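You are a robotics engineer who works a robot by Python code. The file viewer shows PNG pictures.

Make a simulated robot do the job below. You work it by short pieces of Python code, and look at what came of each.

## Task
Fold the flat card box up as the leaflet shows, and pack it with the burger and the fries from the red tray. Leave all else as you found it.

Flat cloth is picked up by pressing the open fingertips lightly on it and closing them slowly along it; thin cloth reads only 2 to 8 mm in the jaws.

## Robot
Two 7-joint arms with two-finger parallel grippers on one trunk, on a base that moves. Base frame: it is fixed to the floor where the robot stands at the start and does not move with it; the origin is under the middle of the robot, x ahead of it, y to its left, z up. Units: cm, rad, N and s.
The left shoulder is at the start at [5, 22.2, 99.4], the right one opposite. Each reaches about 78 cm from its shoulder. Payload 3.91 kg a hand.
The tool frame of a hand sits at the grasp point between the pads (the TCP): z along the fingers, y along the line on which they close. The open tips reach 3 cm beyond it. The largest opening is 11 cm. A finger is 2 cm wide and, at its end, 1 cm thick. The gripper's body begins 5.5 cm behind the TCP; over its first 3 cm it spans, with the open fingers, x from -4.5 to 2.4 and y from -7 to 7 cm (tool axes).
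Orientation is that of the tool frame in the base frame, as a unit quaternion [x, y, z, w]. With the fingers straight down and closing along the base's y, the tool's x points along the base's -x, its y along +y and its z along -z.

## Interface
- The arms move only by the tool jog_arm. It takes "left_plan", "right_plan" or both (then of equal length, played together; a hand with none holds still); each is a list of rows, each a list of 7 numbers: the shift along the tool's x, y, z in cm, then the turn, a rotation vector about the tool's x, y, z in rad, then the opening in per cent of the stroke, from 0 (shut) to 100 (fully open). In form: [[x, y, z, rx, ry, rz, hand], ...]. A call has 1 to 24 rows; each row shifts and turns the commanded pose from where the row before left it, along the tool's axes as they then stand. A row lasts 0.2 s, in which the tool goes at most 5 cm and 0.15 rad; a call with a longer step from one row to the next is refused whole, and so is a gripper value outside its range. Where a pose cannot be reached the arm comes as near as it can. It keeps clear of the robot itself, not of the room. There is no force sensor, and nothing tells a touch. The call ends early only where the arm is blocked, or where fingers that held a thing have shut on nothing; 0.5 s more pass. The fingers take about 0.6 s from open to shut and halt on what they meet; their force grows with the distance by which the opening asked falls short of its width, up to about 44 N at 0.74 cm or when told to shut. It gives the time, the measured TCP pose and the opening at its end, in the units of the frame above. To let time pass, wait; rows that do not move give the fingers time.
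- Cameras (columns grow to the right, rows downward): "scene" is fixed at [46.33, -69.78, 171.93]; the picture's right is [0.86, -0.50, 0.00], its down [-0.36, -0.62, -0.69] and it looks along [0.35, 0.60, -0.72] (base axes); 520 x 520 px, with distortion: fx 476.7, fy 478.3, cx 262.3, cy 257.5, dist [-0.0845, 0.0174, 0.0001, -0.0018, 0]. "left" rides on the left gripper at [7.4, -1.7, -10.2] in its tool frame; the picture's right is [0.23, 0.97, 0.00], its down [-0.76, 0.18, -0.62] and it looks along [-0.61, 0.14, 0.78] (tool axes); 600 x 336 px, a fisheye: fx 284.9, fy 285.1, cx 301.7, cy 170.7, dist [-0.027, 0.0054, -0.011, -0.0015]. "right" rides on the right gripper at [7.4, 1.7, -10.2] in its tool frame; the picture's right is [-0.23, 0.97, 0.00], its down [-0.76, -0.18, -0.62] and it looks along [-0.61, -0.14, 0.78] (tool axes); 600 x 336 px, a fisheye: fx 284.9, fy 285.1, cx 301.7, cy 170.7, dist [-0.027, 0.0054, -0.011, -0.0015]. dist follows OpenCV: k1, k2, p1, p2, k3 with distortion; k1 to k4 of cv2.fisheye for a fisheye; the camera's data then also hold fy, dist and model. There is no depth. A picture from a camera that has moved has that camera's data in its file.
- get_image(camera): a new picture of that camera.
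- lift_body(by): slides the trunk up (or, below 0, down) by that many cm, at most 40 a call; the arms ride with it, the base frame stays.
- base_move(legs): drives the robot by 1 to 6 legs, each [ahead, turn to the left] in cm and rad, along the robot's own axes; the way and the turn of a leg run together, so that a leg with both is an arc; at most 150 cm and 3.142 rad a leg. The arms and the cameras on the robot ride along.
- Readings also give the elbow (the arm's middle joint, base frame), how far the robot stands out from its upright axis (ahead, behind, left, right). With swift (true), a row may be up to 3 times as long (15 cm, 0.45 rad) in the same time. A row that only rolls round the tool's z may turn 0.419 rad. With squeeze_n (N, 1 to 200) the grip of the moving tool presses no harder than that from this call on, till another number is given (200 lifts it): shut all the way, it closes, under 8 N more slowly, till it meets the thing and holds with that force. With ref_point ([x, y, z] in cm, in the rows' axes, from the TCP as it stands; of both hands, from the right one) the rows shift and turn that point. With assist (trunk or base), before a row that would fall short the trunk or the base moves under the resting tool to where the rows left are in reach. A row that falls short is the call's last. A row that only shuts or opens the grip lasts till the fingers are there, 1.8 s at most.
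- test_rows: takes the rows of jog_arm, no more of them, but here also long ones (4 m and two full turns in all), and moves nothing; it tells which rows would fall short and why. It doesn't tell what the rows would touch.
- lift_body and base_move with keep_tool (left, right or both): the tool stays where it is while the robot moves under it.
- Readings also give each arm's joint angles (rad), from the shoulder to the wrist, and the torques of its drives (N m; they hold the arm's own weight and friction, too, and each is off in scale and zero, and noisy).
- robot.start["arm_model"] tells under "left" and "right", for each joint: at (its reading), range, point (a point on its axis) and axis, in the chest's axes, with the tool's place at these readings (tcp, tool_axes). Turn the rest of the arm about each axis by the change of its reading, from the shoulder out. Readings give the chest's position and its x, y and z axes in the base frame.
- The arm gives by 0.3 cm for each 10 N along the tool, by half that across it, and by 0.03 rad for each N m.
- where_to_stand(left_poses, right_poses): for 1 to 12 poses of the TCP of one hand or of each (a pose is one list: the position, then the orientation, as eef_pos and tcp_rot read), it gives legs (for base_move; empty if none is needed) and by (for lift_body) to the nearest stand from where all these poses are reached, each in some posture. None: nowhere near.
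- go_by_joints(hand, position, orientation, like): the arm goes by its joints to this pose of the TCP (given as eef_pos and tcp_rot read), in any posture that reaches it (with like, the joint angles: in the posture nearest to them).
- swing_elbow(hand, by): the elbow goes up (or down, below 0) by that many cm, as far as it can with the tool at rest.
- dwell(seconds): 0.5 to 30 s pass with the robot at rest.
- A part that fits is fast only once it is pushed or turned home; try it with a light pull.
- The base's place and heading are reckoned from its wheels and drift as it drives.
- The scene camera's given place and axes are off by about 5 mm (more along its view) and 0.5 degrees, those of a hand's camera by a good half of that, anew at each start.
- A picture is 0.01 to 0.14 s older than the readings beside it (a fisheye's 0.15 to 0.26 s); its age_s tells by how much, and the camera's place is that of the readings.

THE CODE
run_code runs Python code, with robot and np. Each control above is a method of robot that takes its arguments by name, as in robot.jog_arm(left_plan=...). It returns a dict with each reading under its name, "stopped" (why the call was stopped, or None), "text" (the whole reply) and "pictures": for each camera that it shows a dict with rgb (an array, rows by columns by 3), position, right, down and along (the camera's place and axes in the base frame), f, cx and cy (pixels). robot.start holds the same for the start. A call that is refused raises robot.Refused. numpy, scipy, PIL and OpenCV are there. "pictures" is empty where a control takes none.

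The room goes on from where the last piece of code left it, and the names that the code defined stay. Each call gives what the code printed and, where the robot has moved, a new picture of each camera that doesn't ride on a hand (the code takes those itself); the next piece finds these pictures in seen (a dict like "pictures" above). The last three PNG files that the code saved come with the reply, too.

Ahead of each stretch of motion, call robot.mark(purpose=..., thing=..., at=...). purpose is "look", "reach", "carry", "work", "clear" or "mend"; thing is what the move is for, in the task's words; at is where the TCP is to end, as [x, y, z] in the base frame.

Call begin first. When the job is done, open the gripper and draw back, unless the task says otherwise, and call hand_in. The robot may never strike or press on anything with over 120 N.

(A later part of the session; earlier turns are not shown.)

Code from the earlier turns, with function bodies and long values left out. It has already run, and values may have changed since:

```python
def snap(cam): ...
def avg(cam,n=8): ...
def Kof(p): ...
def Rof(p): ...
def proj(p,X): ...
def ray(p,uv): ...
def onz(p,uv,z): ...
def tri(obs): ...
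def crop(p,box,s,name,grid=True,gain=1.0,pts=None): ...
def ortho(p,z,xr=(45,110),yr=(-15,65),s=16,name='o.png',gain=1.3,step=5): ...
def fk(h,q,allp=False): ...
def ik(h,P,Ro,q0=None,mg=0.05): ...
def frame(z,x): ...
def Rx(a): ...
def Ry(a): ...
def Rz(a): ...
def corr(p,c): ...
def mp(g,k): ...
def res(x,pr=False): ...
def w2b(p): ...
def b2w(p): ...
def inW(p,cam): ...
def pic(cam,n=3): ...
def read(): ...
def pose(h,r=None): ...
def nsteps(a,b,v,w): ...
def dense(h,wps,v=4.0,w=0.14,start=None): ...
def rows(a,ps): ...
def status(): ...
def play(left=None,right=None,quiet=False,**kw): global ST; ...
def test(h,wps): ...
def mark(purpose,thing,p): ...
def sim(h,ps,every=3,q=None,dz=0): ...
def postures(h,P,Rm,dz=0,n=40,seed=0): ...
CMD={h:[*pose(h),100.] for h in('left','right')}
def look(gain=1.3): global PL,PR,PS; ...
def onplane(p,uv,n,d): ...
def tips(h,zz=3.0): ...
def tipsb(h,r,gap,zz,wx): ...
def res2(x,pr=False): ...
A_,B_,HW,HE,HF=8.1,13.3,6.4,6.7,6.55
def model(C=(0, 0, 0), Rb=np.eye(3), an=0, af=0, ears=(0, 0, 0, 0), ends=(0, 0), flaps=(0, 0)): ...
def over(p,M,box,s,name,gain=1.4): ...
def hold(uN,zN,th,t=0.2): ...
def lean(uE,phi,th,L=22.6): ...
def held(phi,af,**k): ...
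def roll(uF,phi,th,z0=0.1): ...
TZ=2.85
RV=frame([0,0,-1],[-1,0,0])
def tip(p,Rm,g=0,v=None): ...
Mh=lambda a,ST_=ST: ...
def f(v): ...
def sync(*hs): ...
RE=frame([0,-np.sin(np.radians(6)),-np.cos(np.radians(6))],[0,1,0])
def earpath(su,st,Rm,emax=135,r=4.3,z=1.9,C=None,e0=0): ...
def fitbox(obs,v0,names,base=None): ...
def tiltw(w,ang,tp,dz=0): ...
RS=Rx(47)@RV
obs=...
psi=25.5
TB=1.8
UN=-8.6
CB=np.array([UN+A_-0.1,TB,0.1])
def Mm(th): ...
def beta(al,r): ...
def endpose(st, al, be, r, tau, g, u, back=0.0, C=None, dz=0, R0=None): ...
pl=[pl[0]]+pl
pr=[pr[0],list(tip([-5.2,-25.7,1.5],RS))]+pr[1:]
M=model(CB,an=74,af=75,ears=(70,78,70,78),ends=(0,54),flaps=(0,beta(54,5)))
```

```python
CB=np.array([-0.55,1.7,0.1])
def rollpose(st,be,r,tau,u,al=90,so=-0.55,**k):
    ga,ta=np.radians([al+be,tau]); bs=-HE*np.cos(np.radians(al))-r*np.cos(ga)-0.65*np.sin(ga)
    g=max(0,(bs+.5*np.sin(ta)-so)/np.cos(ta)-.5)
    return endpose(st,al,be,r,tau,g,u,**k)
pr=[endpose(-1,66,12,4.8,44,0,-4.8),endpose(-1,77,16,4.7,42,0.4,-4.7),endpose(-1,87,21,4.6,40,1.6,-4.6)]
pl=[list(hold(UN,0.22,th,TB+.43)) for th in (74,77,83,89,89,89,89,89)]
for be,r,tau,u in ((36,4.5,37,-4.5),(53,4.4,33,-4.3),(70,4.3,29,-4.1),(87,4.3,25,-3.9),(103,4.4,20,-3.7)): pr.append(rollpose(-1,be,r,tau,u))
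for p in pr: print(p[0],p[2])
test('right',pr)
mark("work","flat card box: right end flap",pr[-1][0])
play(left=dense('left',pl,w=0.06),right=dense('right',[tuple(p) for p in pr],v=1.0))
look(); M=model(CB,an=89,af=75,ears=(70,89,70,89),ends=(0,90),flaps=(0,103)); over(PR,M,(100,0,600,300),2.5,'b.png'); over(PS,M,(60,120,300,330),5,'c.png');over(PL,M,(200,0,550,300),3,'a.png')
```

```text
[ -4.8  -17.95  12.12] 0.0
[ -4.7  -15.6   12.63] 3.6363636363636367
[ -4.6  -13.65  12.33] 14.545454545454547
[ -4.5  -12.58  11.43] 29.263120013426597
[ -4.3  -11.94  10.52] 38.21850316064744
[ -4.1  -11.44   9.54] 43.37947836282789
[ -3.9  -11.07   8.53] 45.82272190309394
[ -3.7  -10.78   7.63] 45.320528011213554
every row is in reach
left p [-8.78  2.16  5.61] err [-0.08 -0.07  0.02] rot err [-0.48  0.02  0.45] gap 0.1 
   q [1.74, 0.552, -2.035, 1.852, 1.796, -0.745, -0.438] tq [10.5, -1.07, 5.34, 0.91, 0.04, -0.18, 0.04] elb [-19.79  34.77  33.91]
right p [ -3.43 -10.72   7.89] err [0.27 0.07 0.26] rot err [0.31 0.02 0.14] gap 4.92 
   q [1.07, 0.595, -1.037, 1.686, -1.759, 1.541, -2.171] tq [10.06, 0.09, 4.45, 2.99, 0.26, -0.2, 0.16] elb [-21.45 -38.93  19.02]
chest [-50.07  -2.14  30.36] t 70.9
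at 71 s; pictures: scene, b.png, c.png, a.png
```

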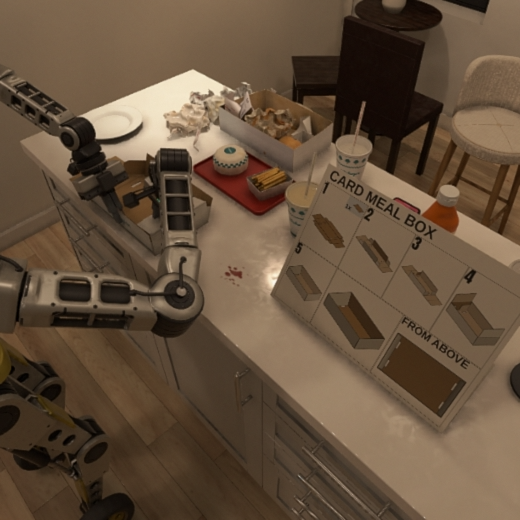

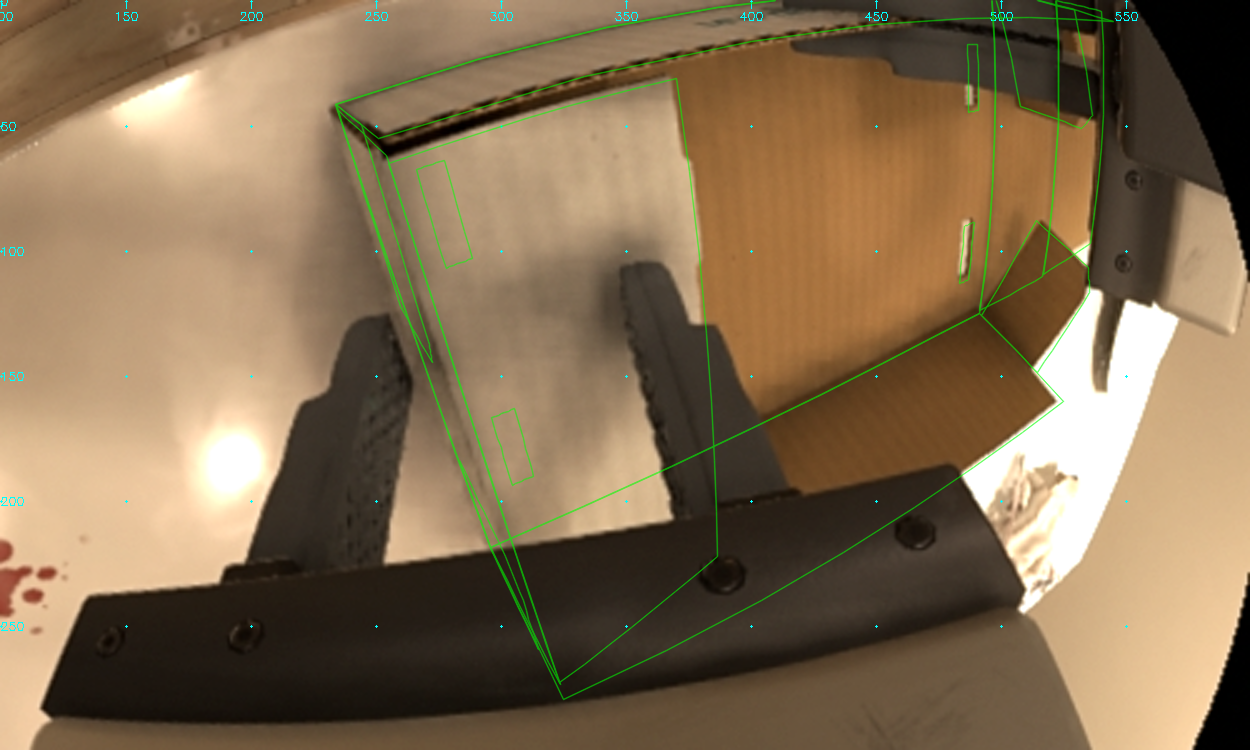

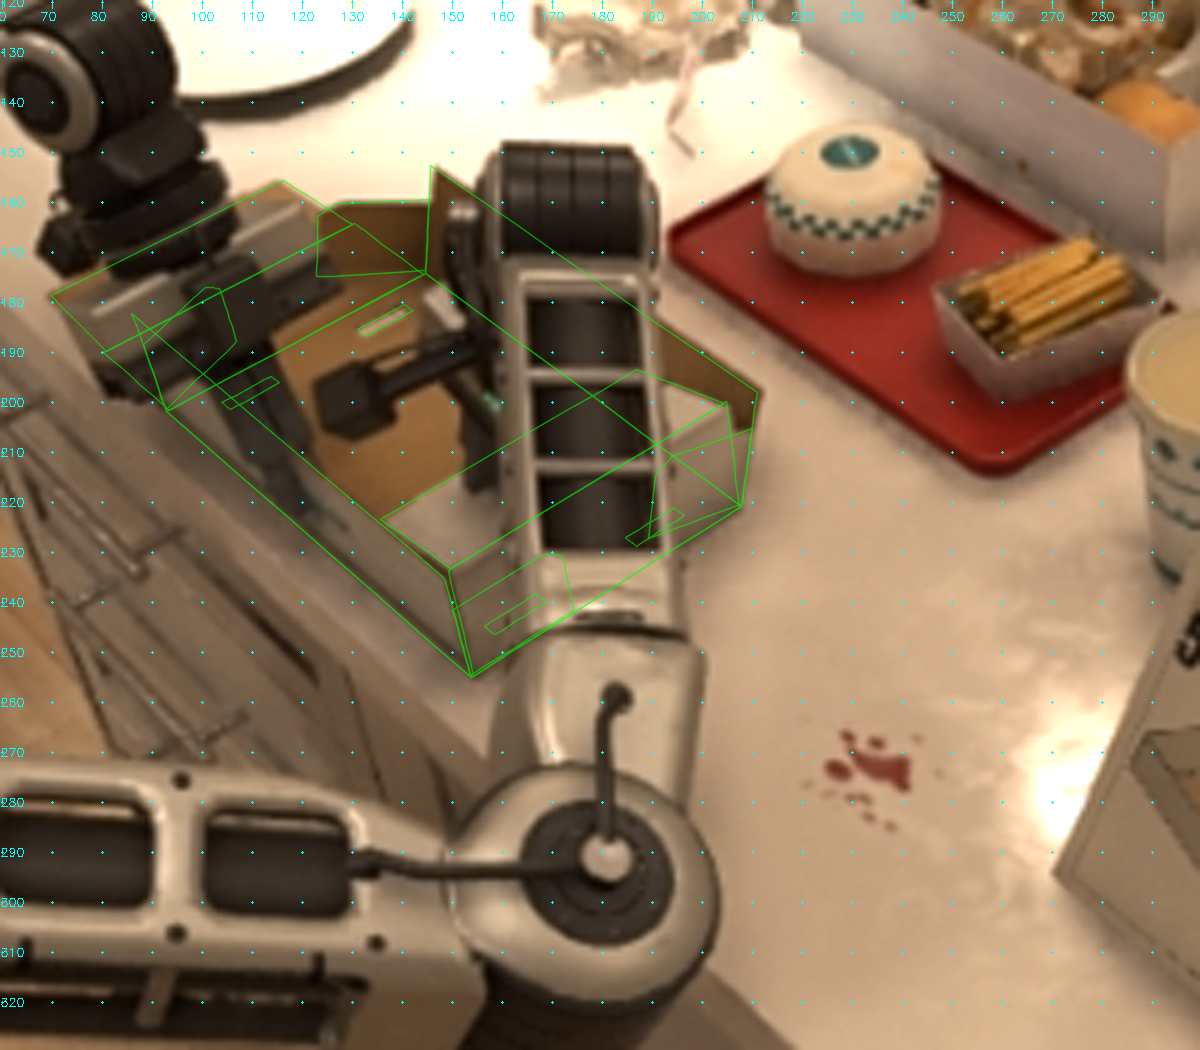

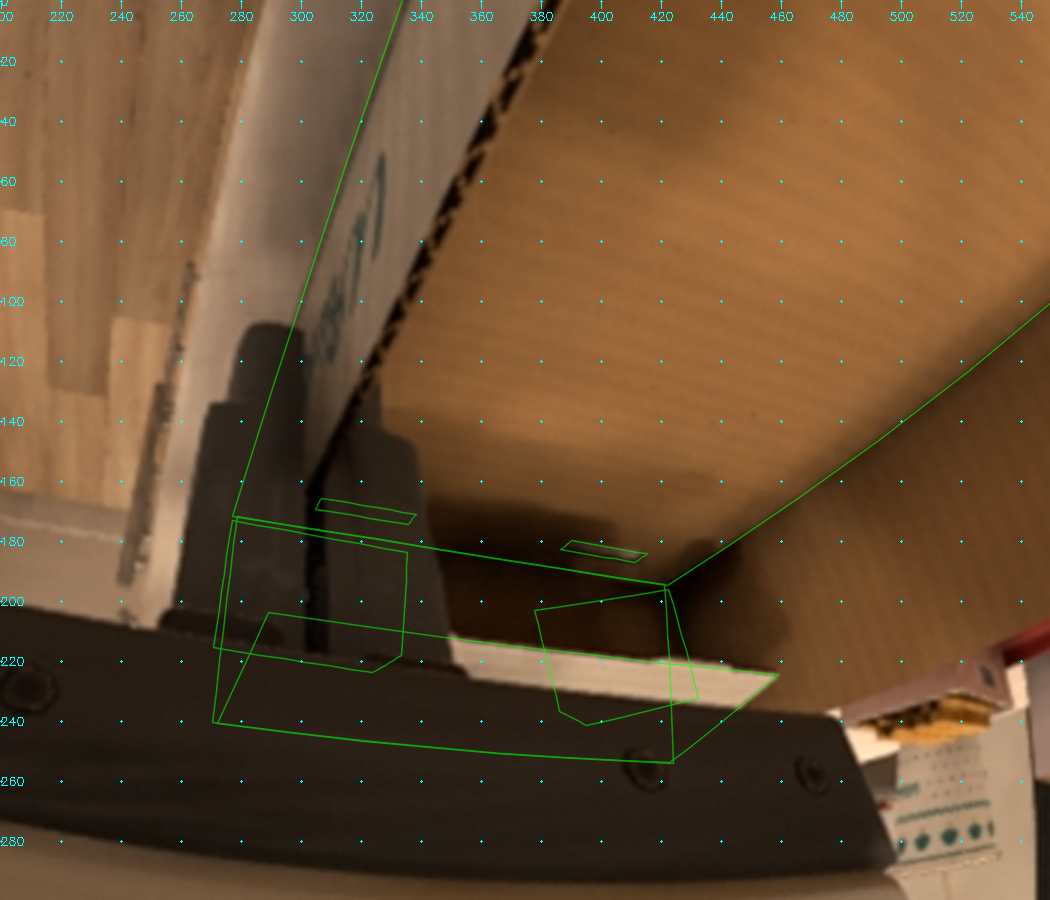

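```python
pr=[tuple(rollpose(-1,be,r,tau,u,so=-0.45)) for be,r,tau,u in ((118,4.6,14,-3.5),(132,4.8,8,-3.3),(145,5.2,3,-3.1))]
def sq(st,g,u,z=4.1,tau=1): return ([u,CB[1]+st*(B_-(g/2-0.25)),z],Rx(-st*tau)@RV,g/11*100)
pr+=[sq(-1,2.9,-3),sq(-1,2.3,-3),sq(-1,1.8,-3),sq(-1,1.35,-3),sq(-1,1.35,-3)]
mark("work","flat card box: right end flap",pr[-1][0])
play(right=dense('right',pr,v=1.0),squeeze_n=18)
look(); M=model(CB,an=89,af=75,ears=(70,89,70,89),ends=(0,90),flaps=(0,166)); crop(PR,(150,0,450,260),4,'b.png',gain=1.6); over(PS,M,(60,120,300,330),5,'c.png');crop(PL,(300,130,480,250),7,'a.png',gain=1.8,pts=np.r_[M['pr'],M['srf']])
```

```text
left p [-8.83  1.87  5.52] err [-0.14 -0.36 -0.07] rot err [-0.41  0.03  0.21] gap 0.1 
   q [1.738, 0.546, -2.033, 1.85, 1.798, -0.747, -0.44] tq [10.29, -0.2, 4.47, 0.19, 0.0, -0.78, 0.07] elb [-19.48  34.46  33.87]
right p [ -2.77 -10.66   4.17] err [0.23 0.52 0.07] rot err [0.51 0.04 0.38] gap 2.3 
   q [1.161, 0.454, -1.229, 1.571, -1.929, 1.691, -2.098] tq [10.59, 3.65, 4.37, 1.09, -0.87, 1.03, -0.01] elb [-18.64 -34.86  19.9 ]
chest [-50.1   -2.12  30.36] t 72.9
at 73 s; pictures: scene, b.png, c.png, a.png
```

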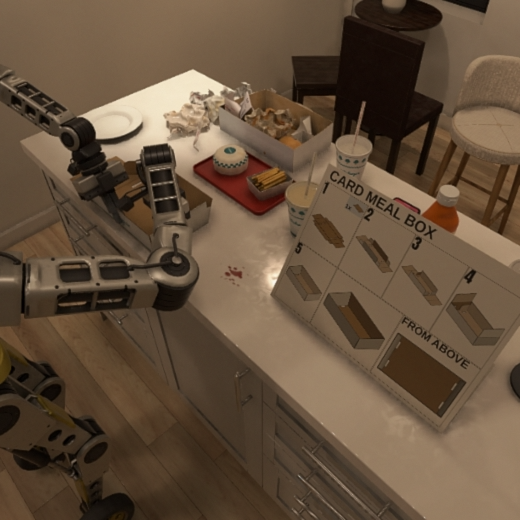

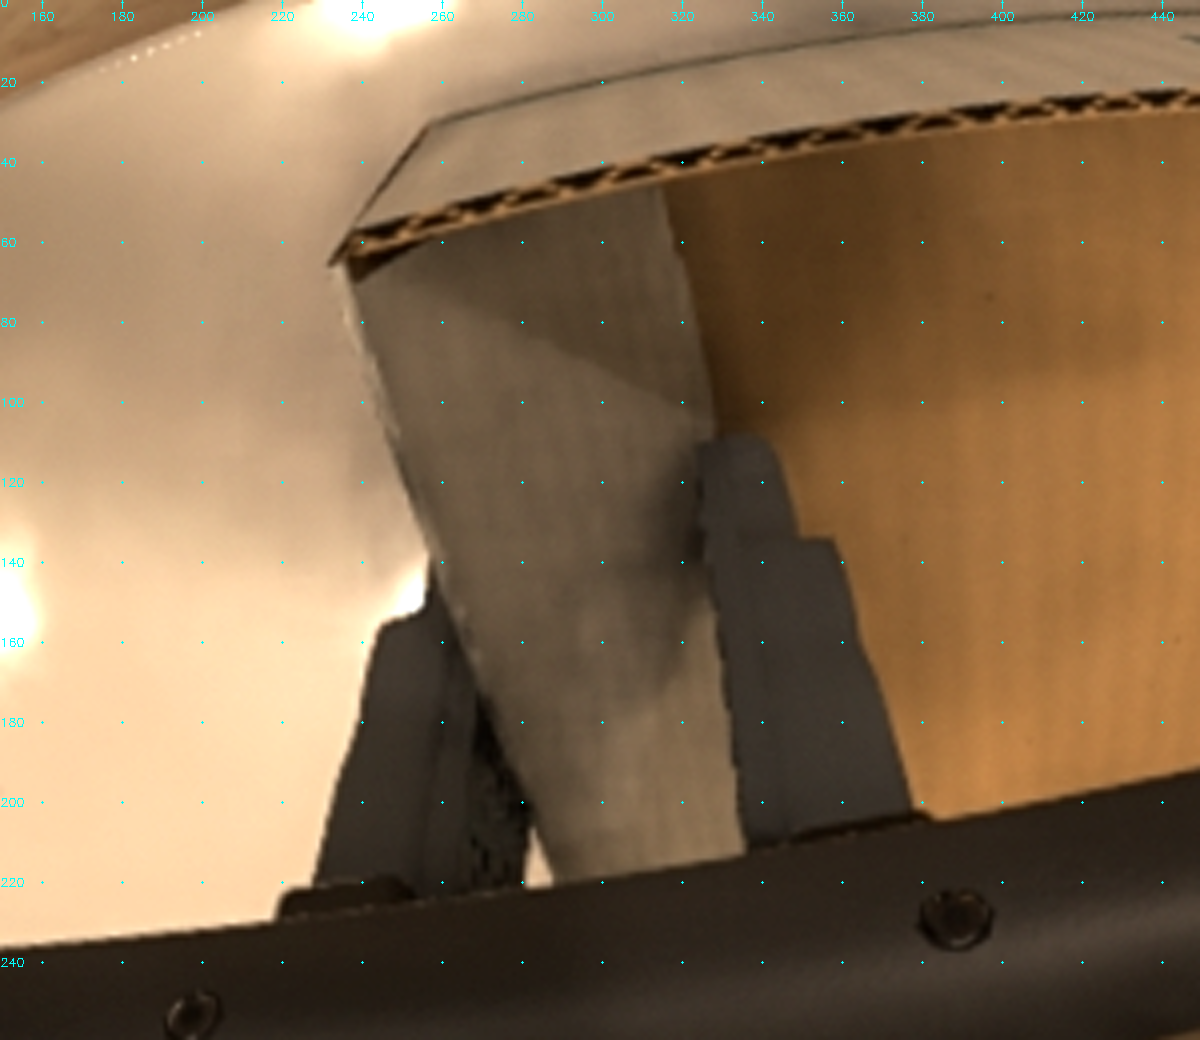

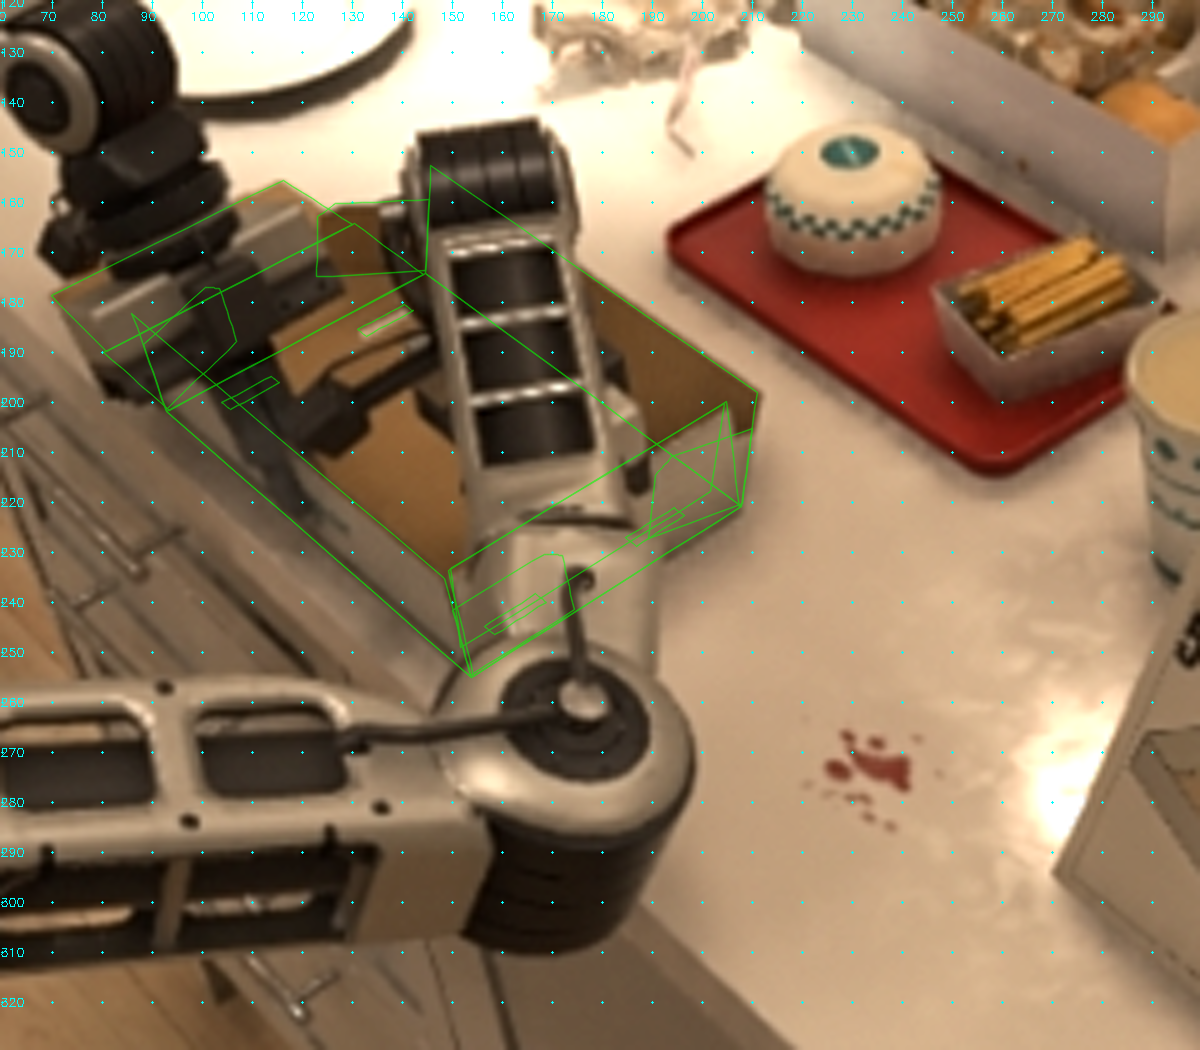

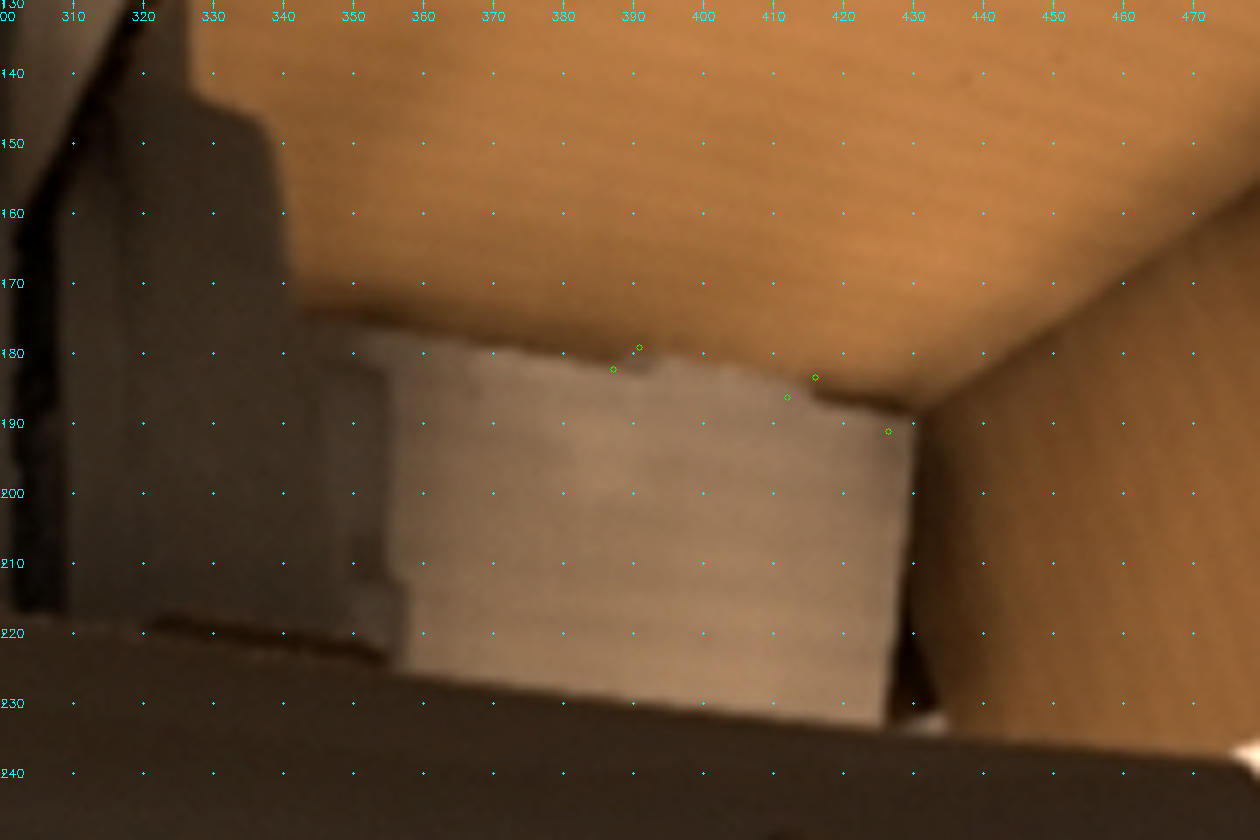

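```python
C2=np.array([-0.6,1.45,0.1])
M=model(C2,an=89,af=75,ears=(70,89,70,89),ends=(0,89),flaps=(0,160)); print(M['pr'],M['srn'])
over(PR,M,(200,0,400,160),7,'b.png',gain=2.2); over(PL,M,(330,150,460,245),10,'a.png',gain=1.8)
over(PR,M,(400,0,600,200),6,'c.png',gain=1.5)
print(onz(PR,[(314.5,46),(318.5,62),(321,65),(328,106)],0.25),onz(PR,[(256,30.5)],0.05),onz(PR,[(238,70),(288,221),(232,66)],6.8),onz(PL,[(430.3,189),(404,181.5)],0.3))
```

```text
[[ -8.4  -11.97   6.8 ]
 [  7.2  -11.97   6.8 ]
 [  6.86  -9.62   0.68]
 [ -8.06  -9.62   0.68]] [[ -6.3  -10.39   0.1 ]
 [ -3.3  -10.39   0.1 ]
 [ -3.3   -9.59   0.1 ]
 [ -6.3   -9.59   0.1 ]]
[[-7.22 -9.15  0.25]
 [-6.3  -9.13  0.25]
 [-6.11 -9.03  0.25]
 [-3.63 -9.11  0.25]] [[ -8.74 -11.87   0.05]] [[ -8.64 -11.57   6.8 ]
 [ -2.01 -11.74   6.8 ]
 [ -8.81 -11.7    6.8 ]] [[ 7.2  -9.65  0.3 ]
 [ 3.44 -8.97  0.3 ]]
at 73 s; pictures: b.png, a.png, c.png
```

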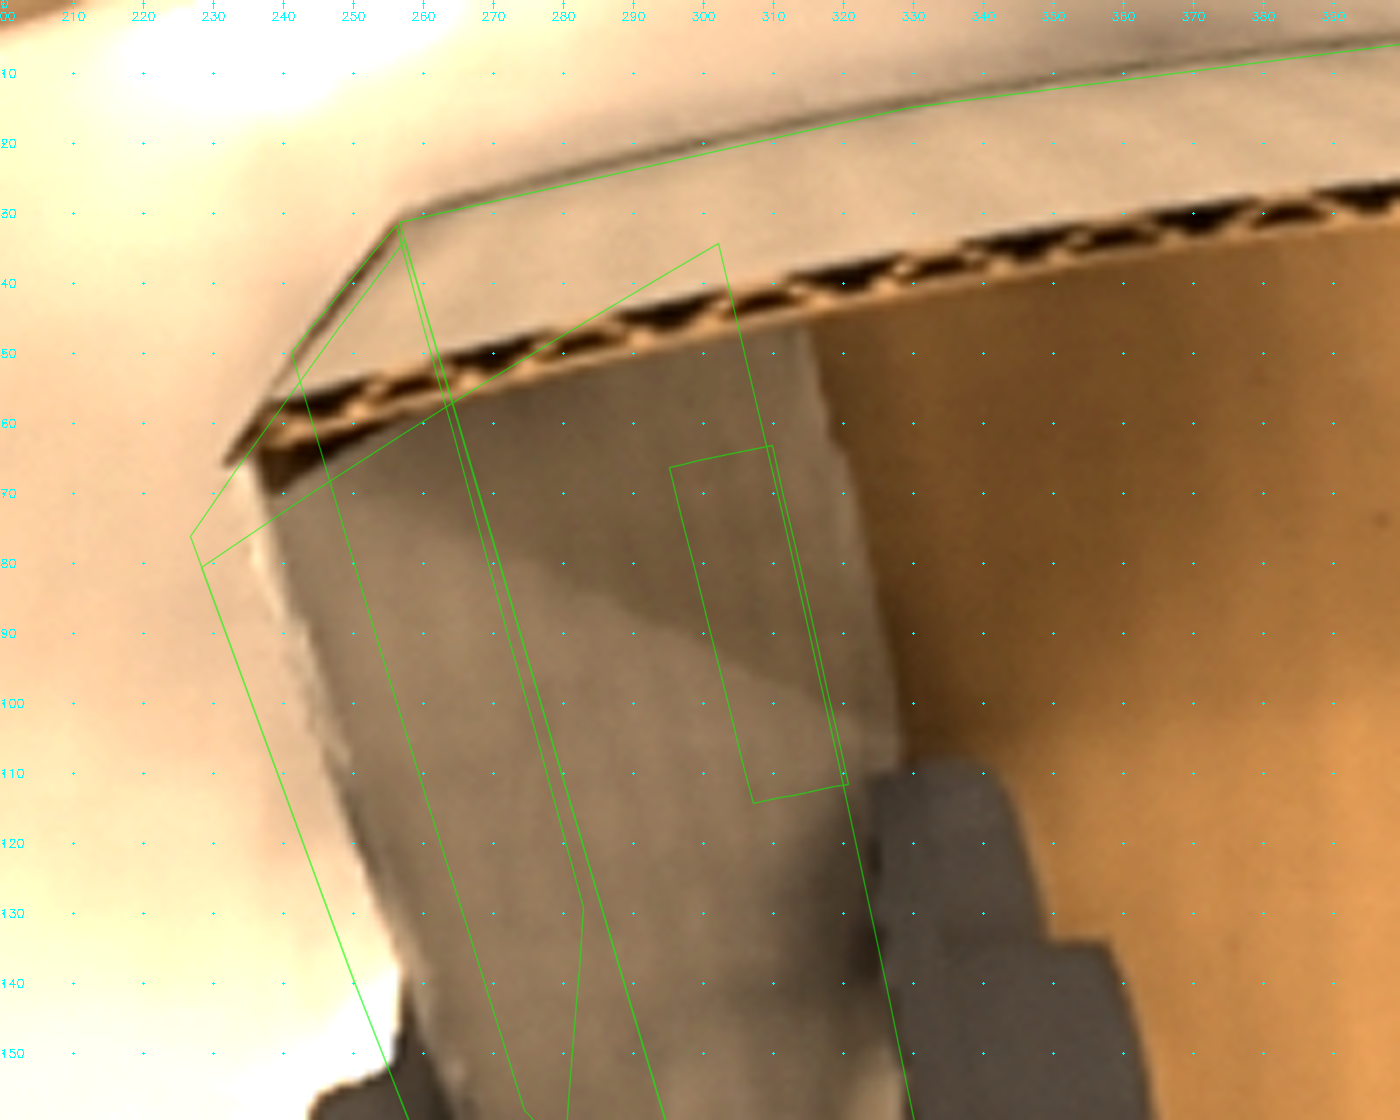

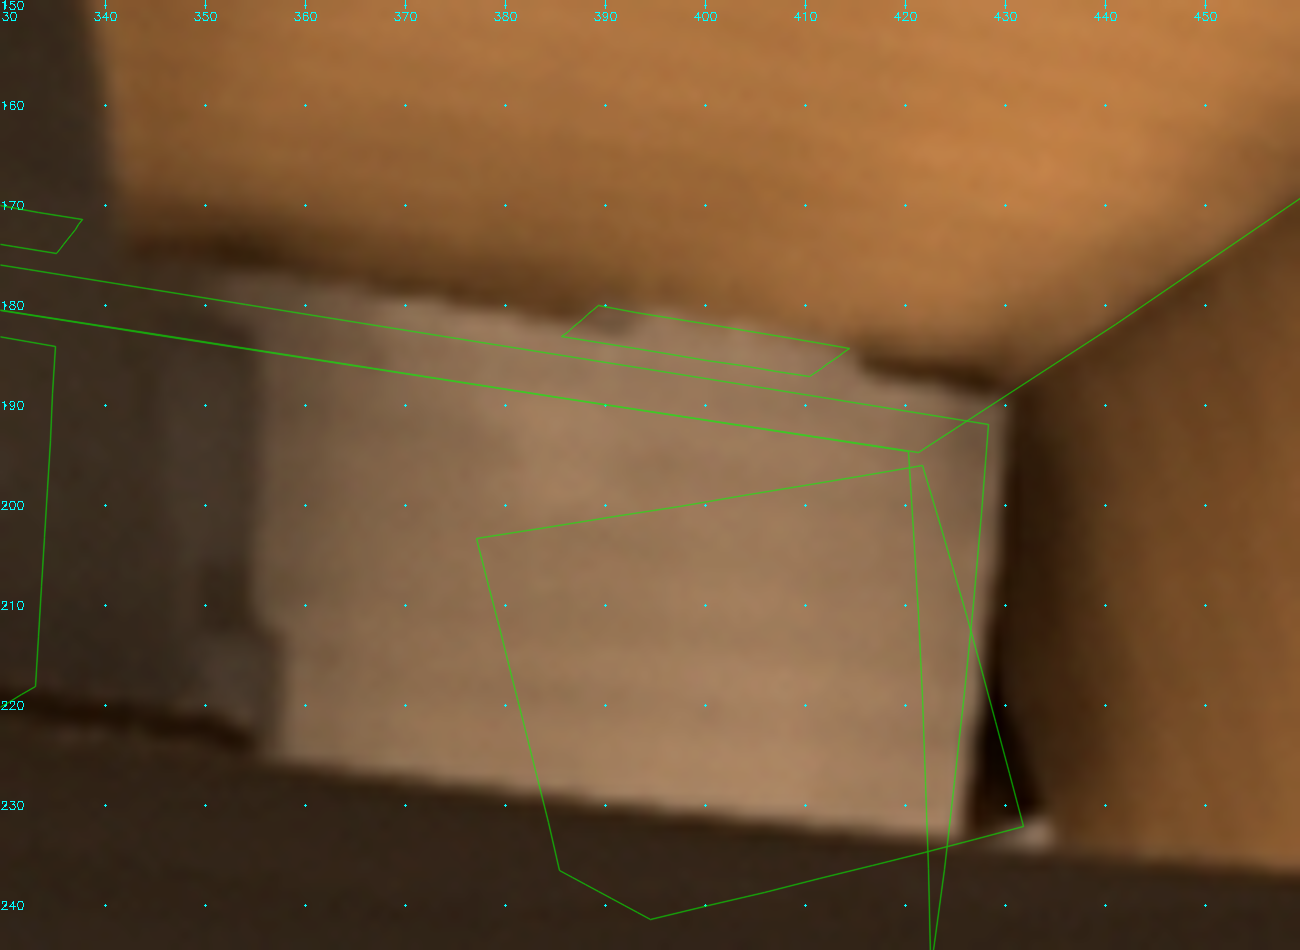

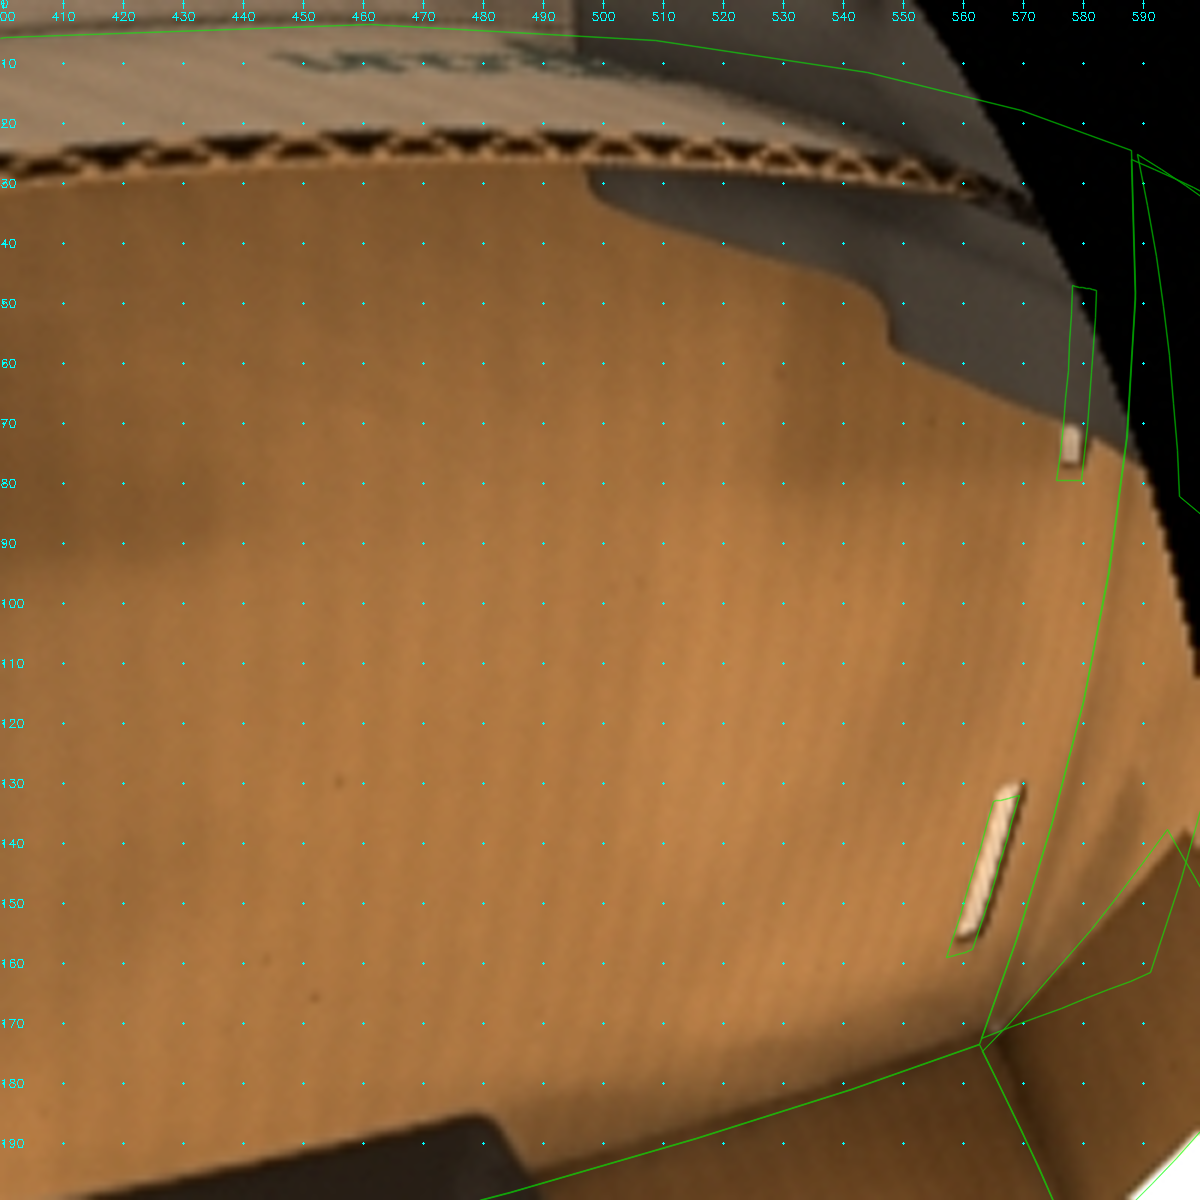

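```python
CB=np.array([-0.6,1.6,0.1])
mark("mend","flat card box: long sides",[-0.6,16.3,10])
play(right=dense('right',[sq(-1,3.0,-3)]*2),quiet=True)
p,Rm,_=CMD['left']
RE0=frame([0,0,-1],[0,1,0])
wl=[(p,Rm,30),(p+[-0.6,1.8,4.8],Rm,36,2.5),tip([-4,11,8.5],RE,70),tip([-0.5,16.3,7.2],RE0,96)]
play(left=dense('left',wl))
look(); M=model(CB,an=76,af=75,ears=(70,89,70,89),ends=(0,90),flaps=(0,152)); over(PR,M,(150,0,600,260),3,'b.png',gain=1.6); over(PS,M,(60,120,300,330),5,'c.png');over(PL,M,(100,0,500,260),3,'a.png')
```

```text
left p [-0.81 16.18 10.1 ] err [-0.31 -0.12  0.05] rot err [0.04 0.32 0.28] gap 10.6 
   q [1.892, 0.562, -2.096, 1.531, 1.874, -1.248, -0.74] tq [13.58, -0.83, 6.09, -0.95, -0.26, 0.05, 0.09] elb [-20.73  35.22  37.3 ]
right p [ -2.86 -10.37   4.33] err [0.14 0.08 0.23] rot err [0.05 0.1  0.26] gap 3.02 
   q [1.161, 0.442, -1.236, 1.56, -1.936, 1.695, -2.093] tq [11.46, -0.24, 4.88, 2.38, 0.04, -0.04, 0.08] elb [-18.67 -34.66  19.76]
chest [-50.13  -2.09  30.52] t 76.2
at 76 s; pictures: scene, b.png, c.png, a.png
```

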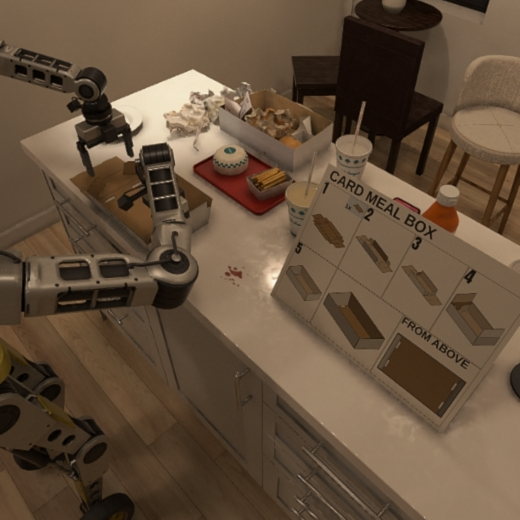

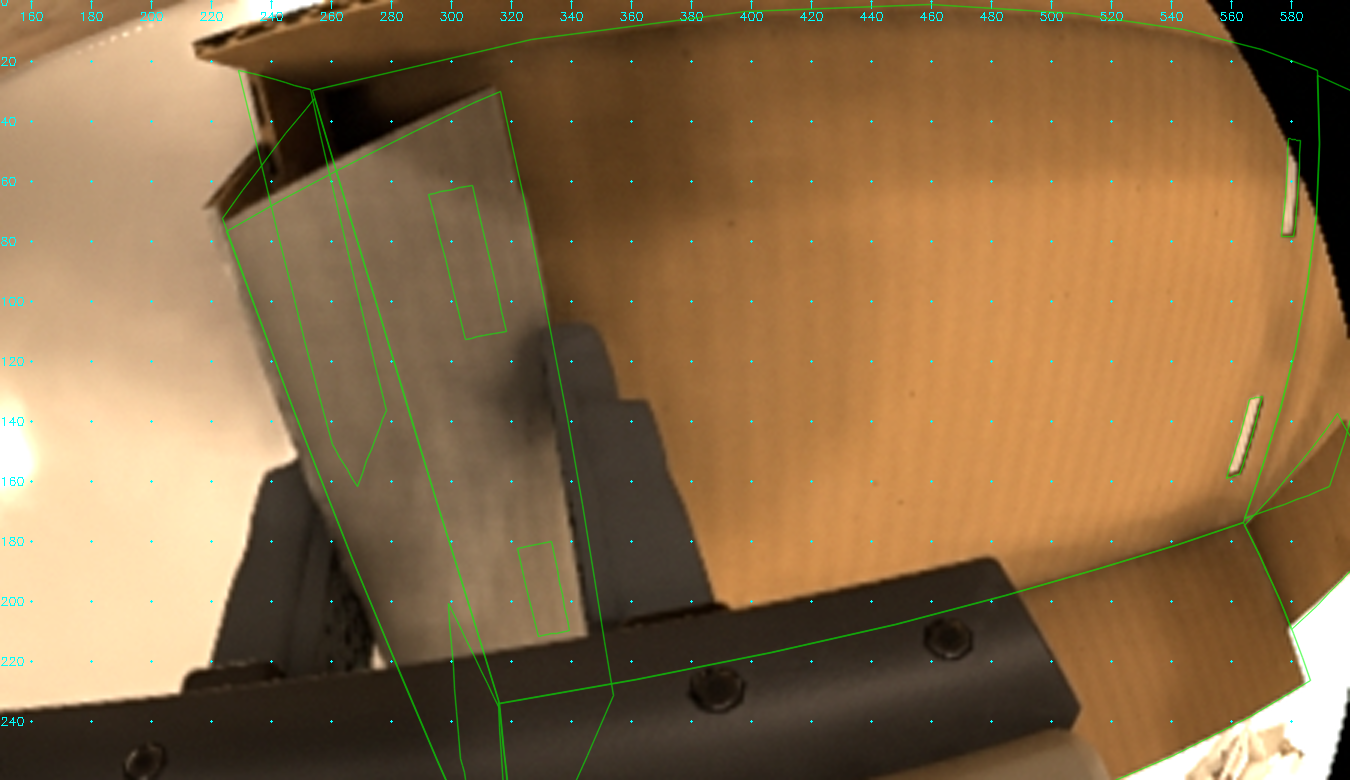

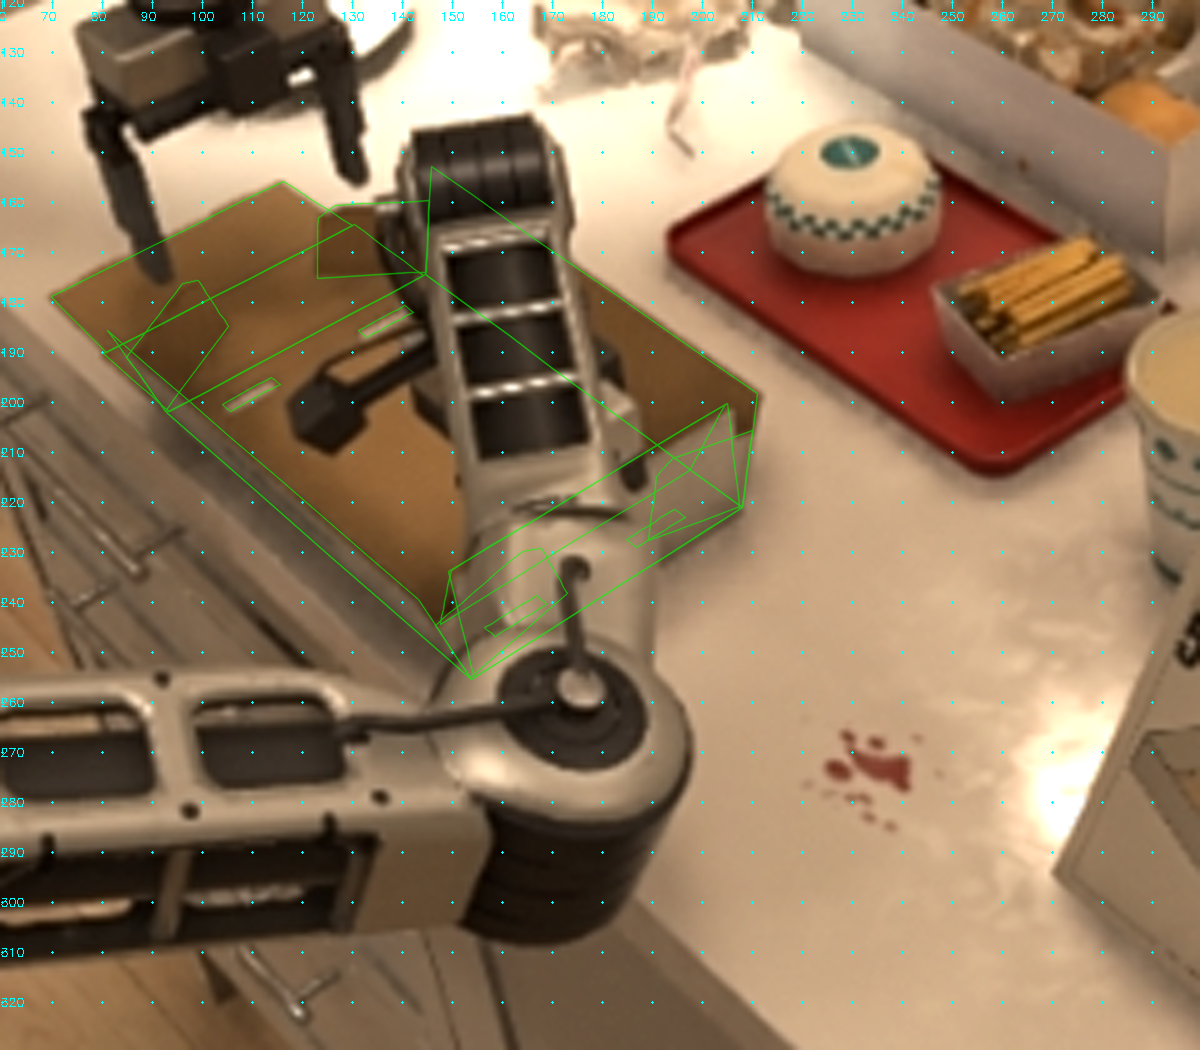

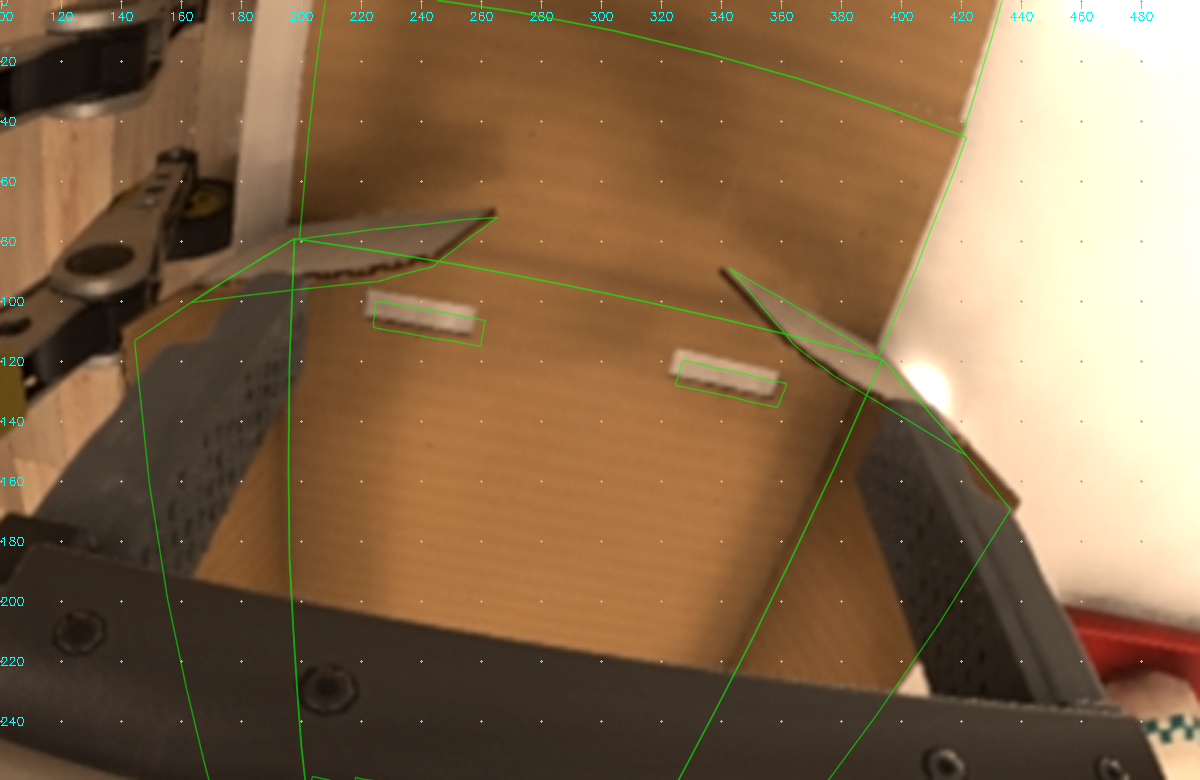

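```python
wl=[tip([-0.55,16.65,5.6],RE0,95),tip([-0.55,16.65,5.1],RE0,89),tip([-0.55,16.65,4.6],RE0,81)]
mark("work","flat card box: long sides",wl[-1][0])
play(left=dense('left',wl,v=0.5))
look(); M=model(CB,an=89,af=89,ears=(70,89,70,89),ends=(0,90),flaps=(0,152)); over(PR,M,(150,0,600,260),3,'b.png',gain=1.6); over(PS,M,(60,120,300,330),5,'c.png');over(PL,M,(100,0,500,260),3,'a.png')
```

```text
left p [-0.68 16.6   7.5 ] err [-0.13 -0.05  0.05] rot err [ 0.05 -0.25  0.44] gap 8.89 
   q [1.861, 0.553, -2.131, 1.525, 1.85, -1.189, -0.738] tq [10.1, -2.4, 4.77, -0.47, -0.01, 0.26, 0.03] elb [-20.13  35.15  36.67]
right p [ -2.9  -10.39   4.36] err [0.1  0.06 0.26] rot err [ 0.04 -0.02  0.26] gap 3.02 
   q [1.162, 0.442, -1.234, 1.562, -1.934, 1.696, -2.093] tq [11.26, 0.26, 4.9, 2.73, 0.02, -0.14, 0.17] elb [-18.61 -34.43  20.02]
chest [-49.99  -2.04  30.3 ] t 77.9
at 78 s; pictures: scene, b.png, c.png, a.png
```

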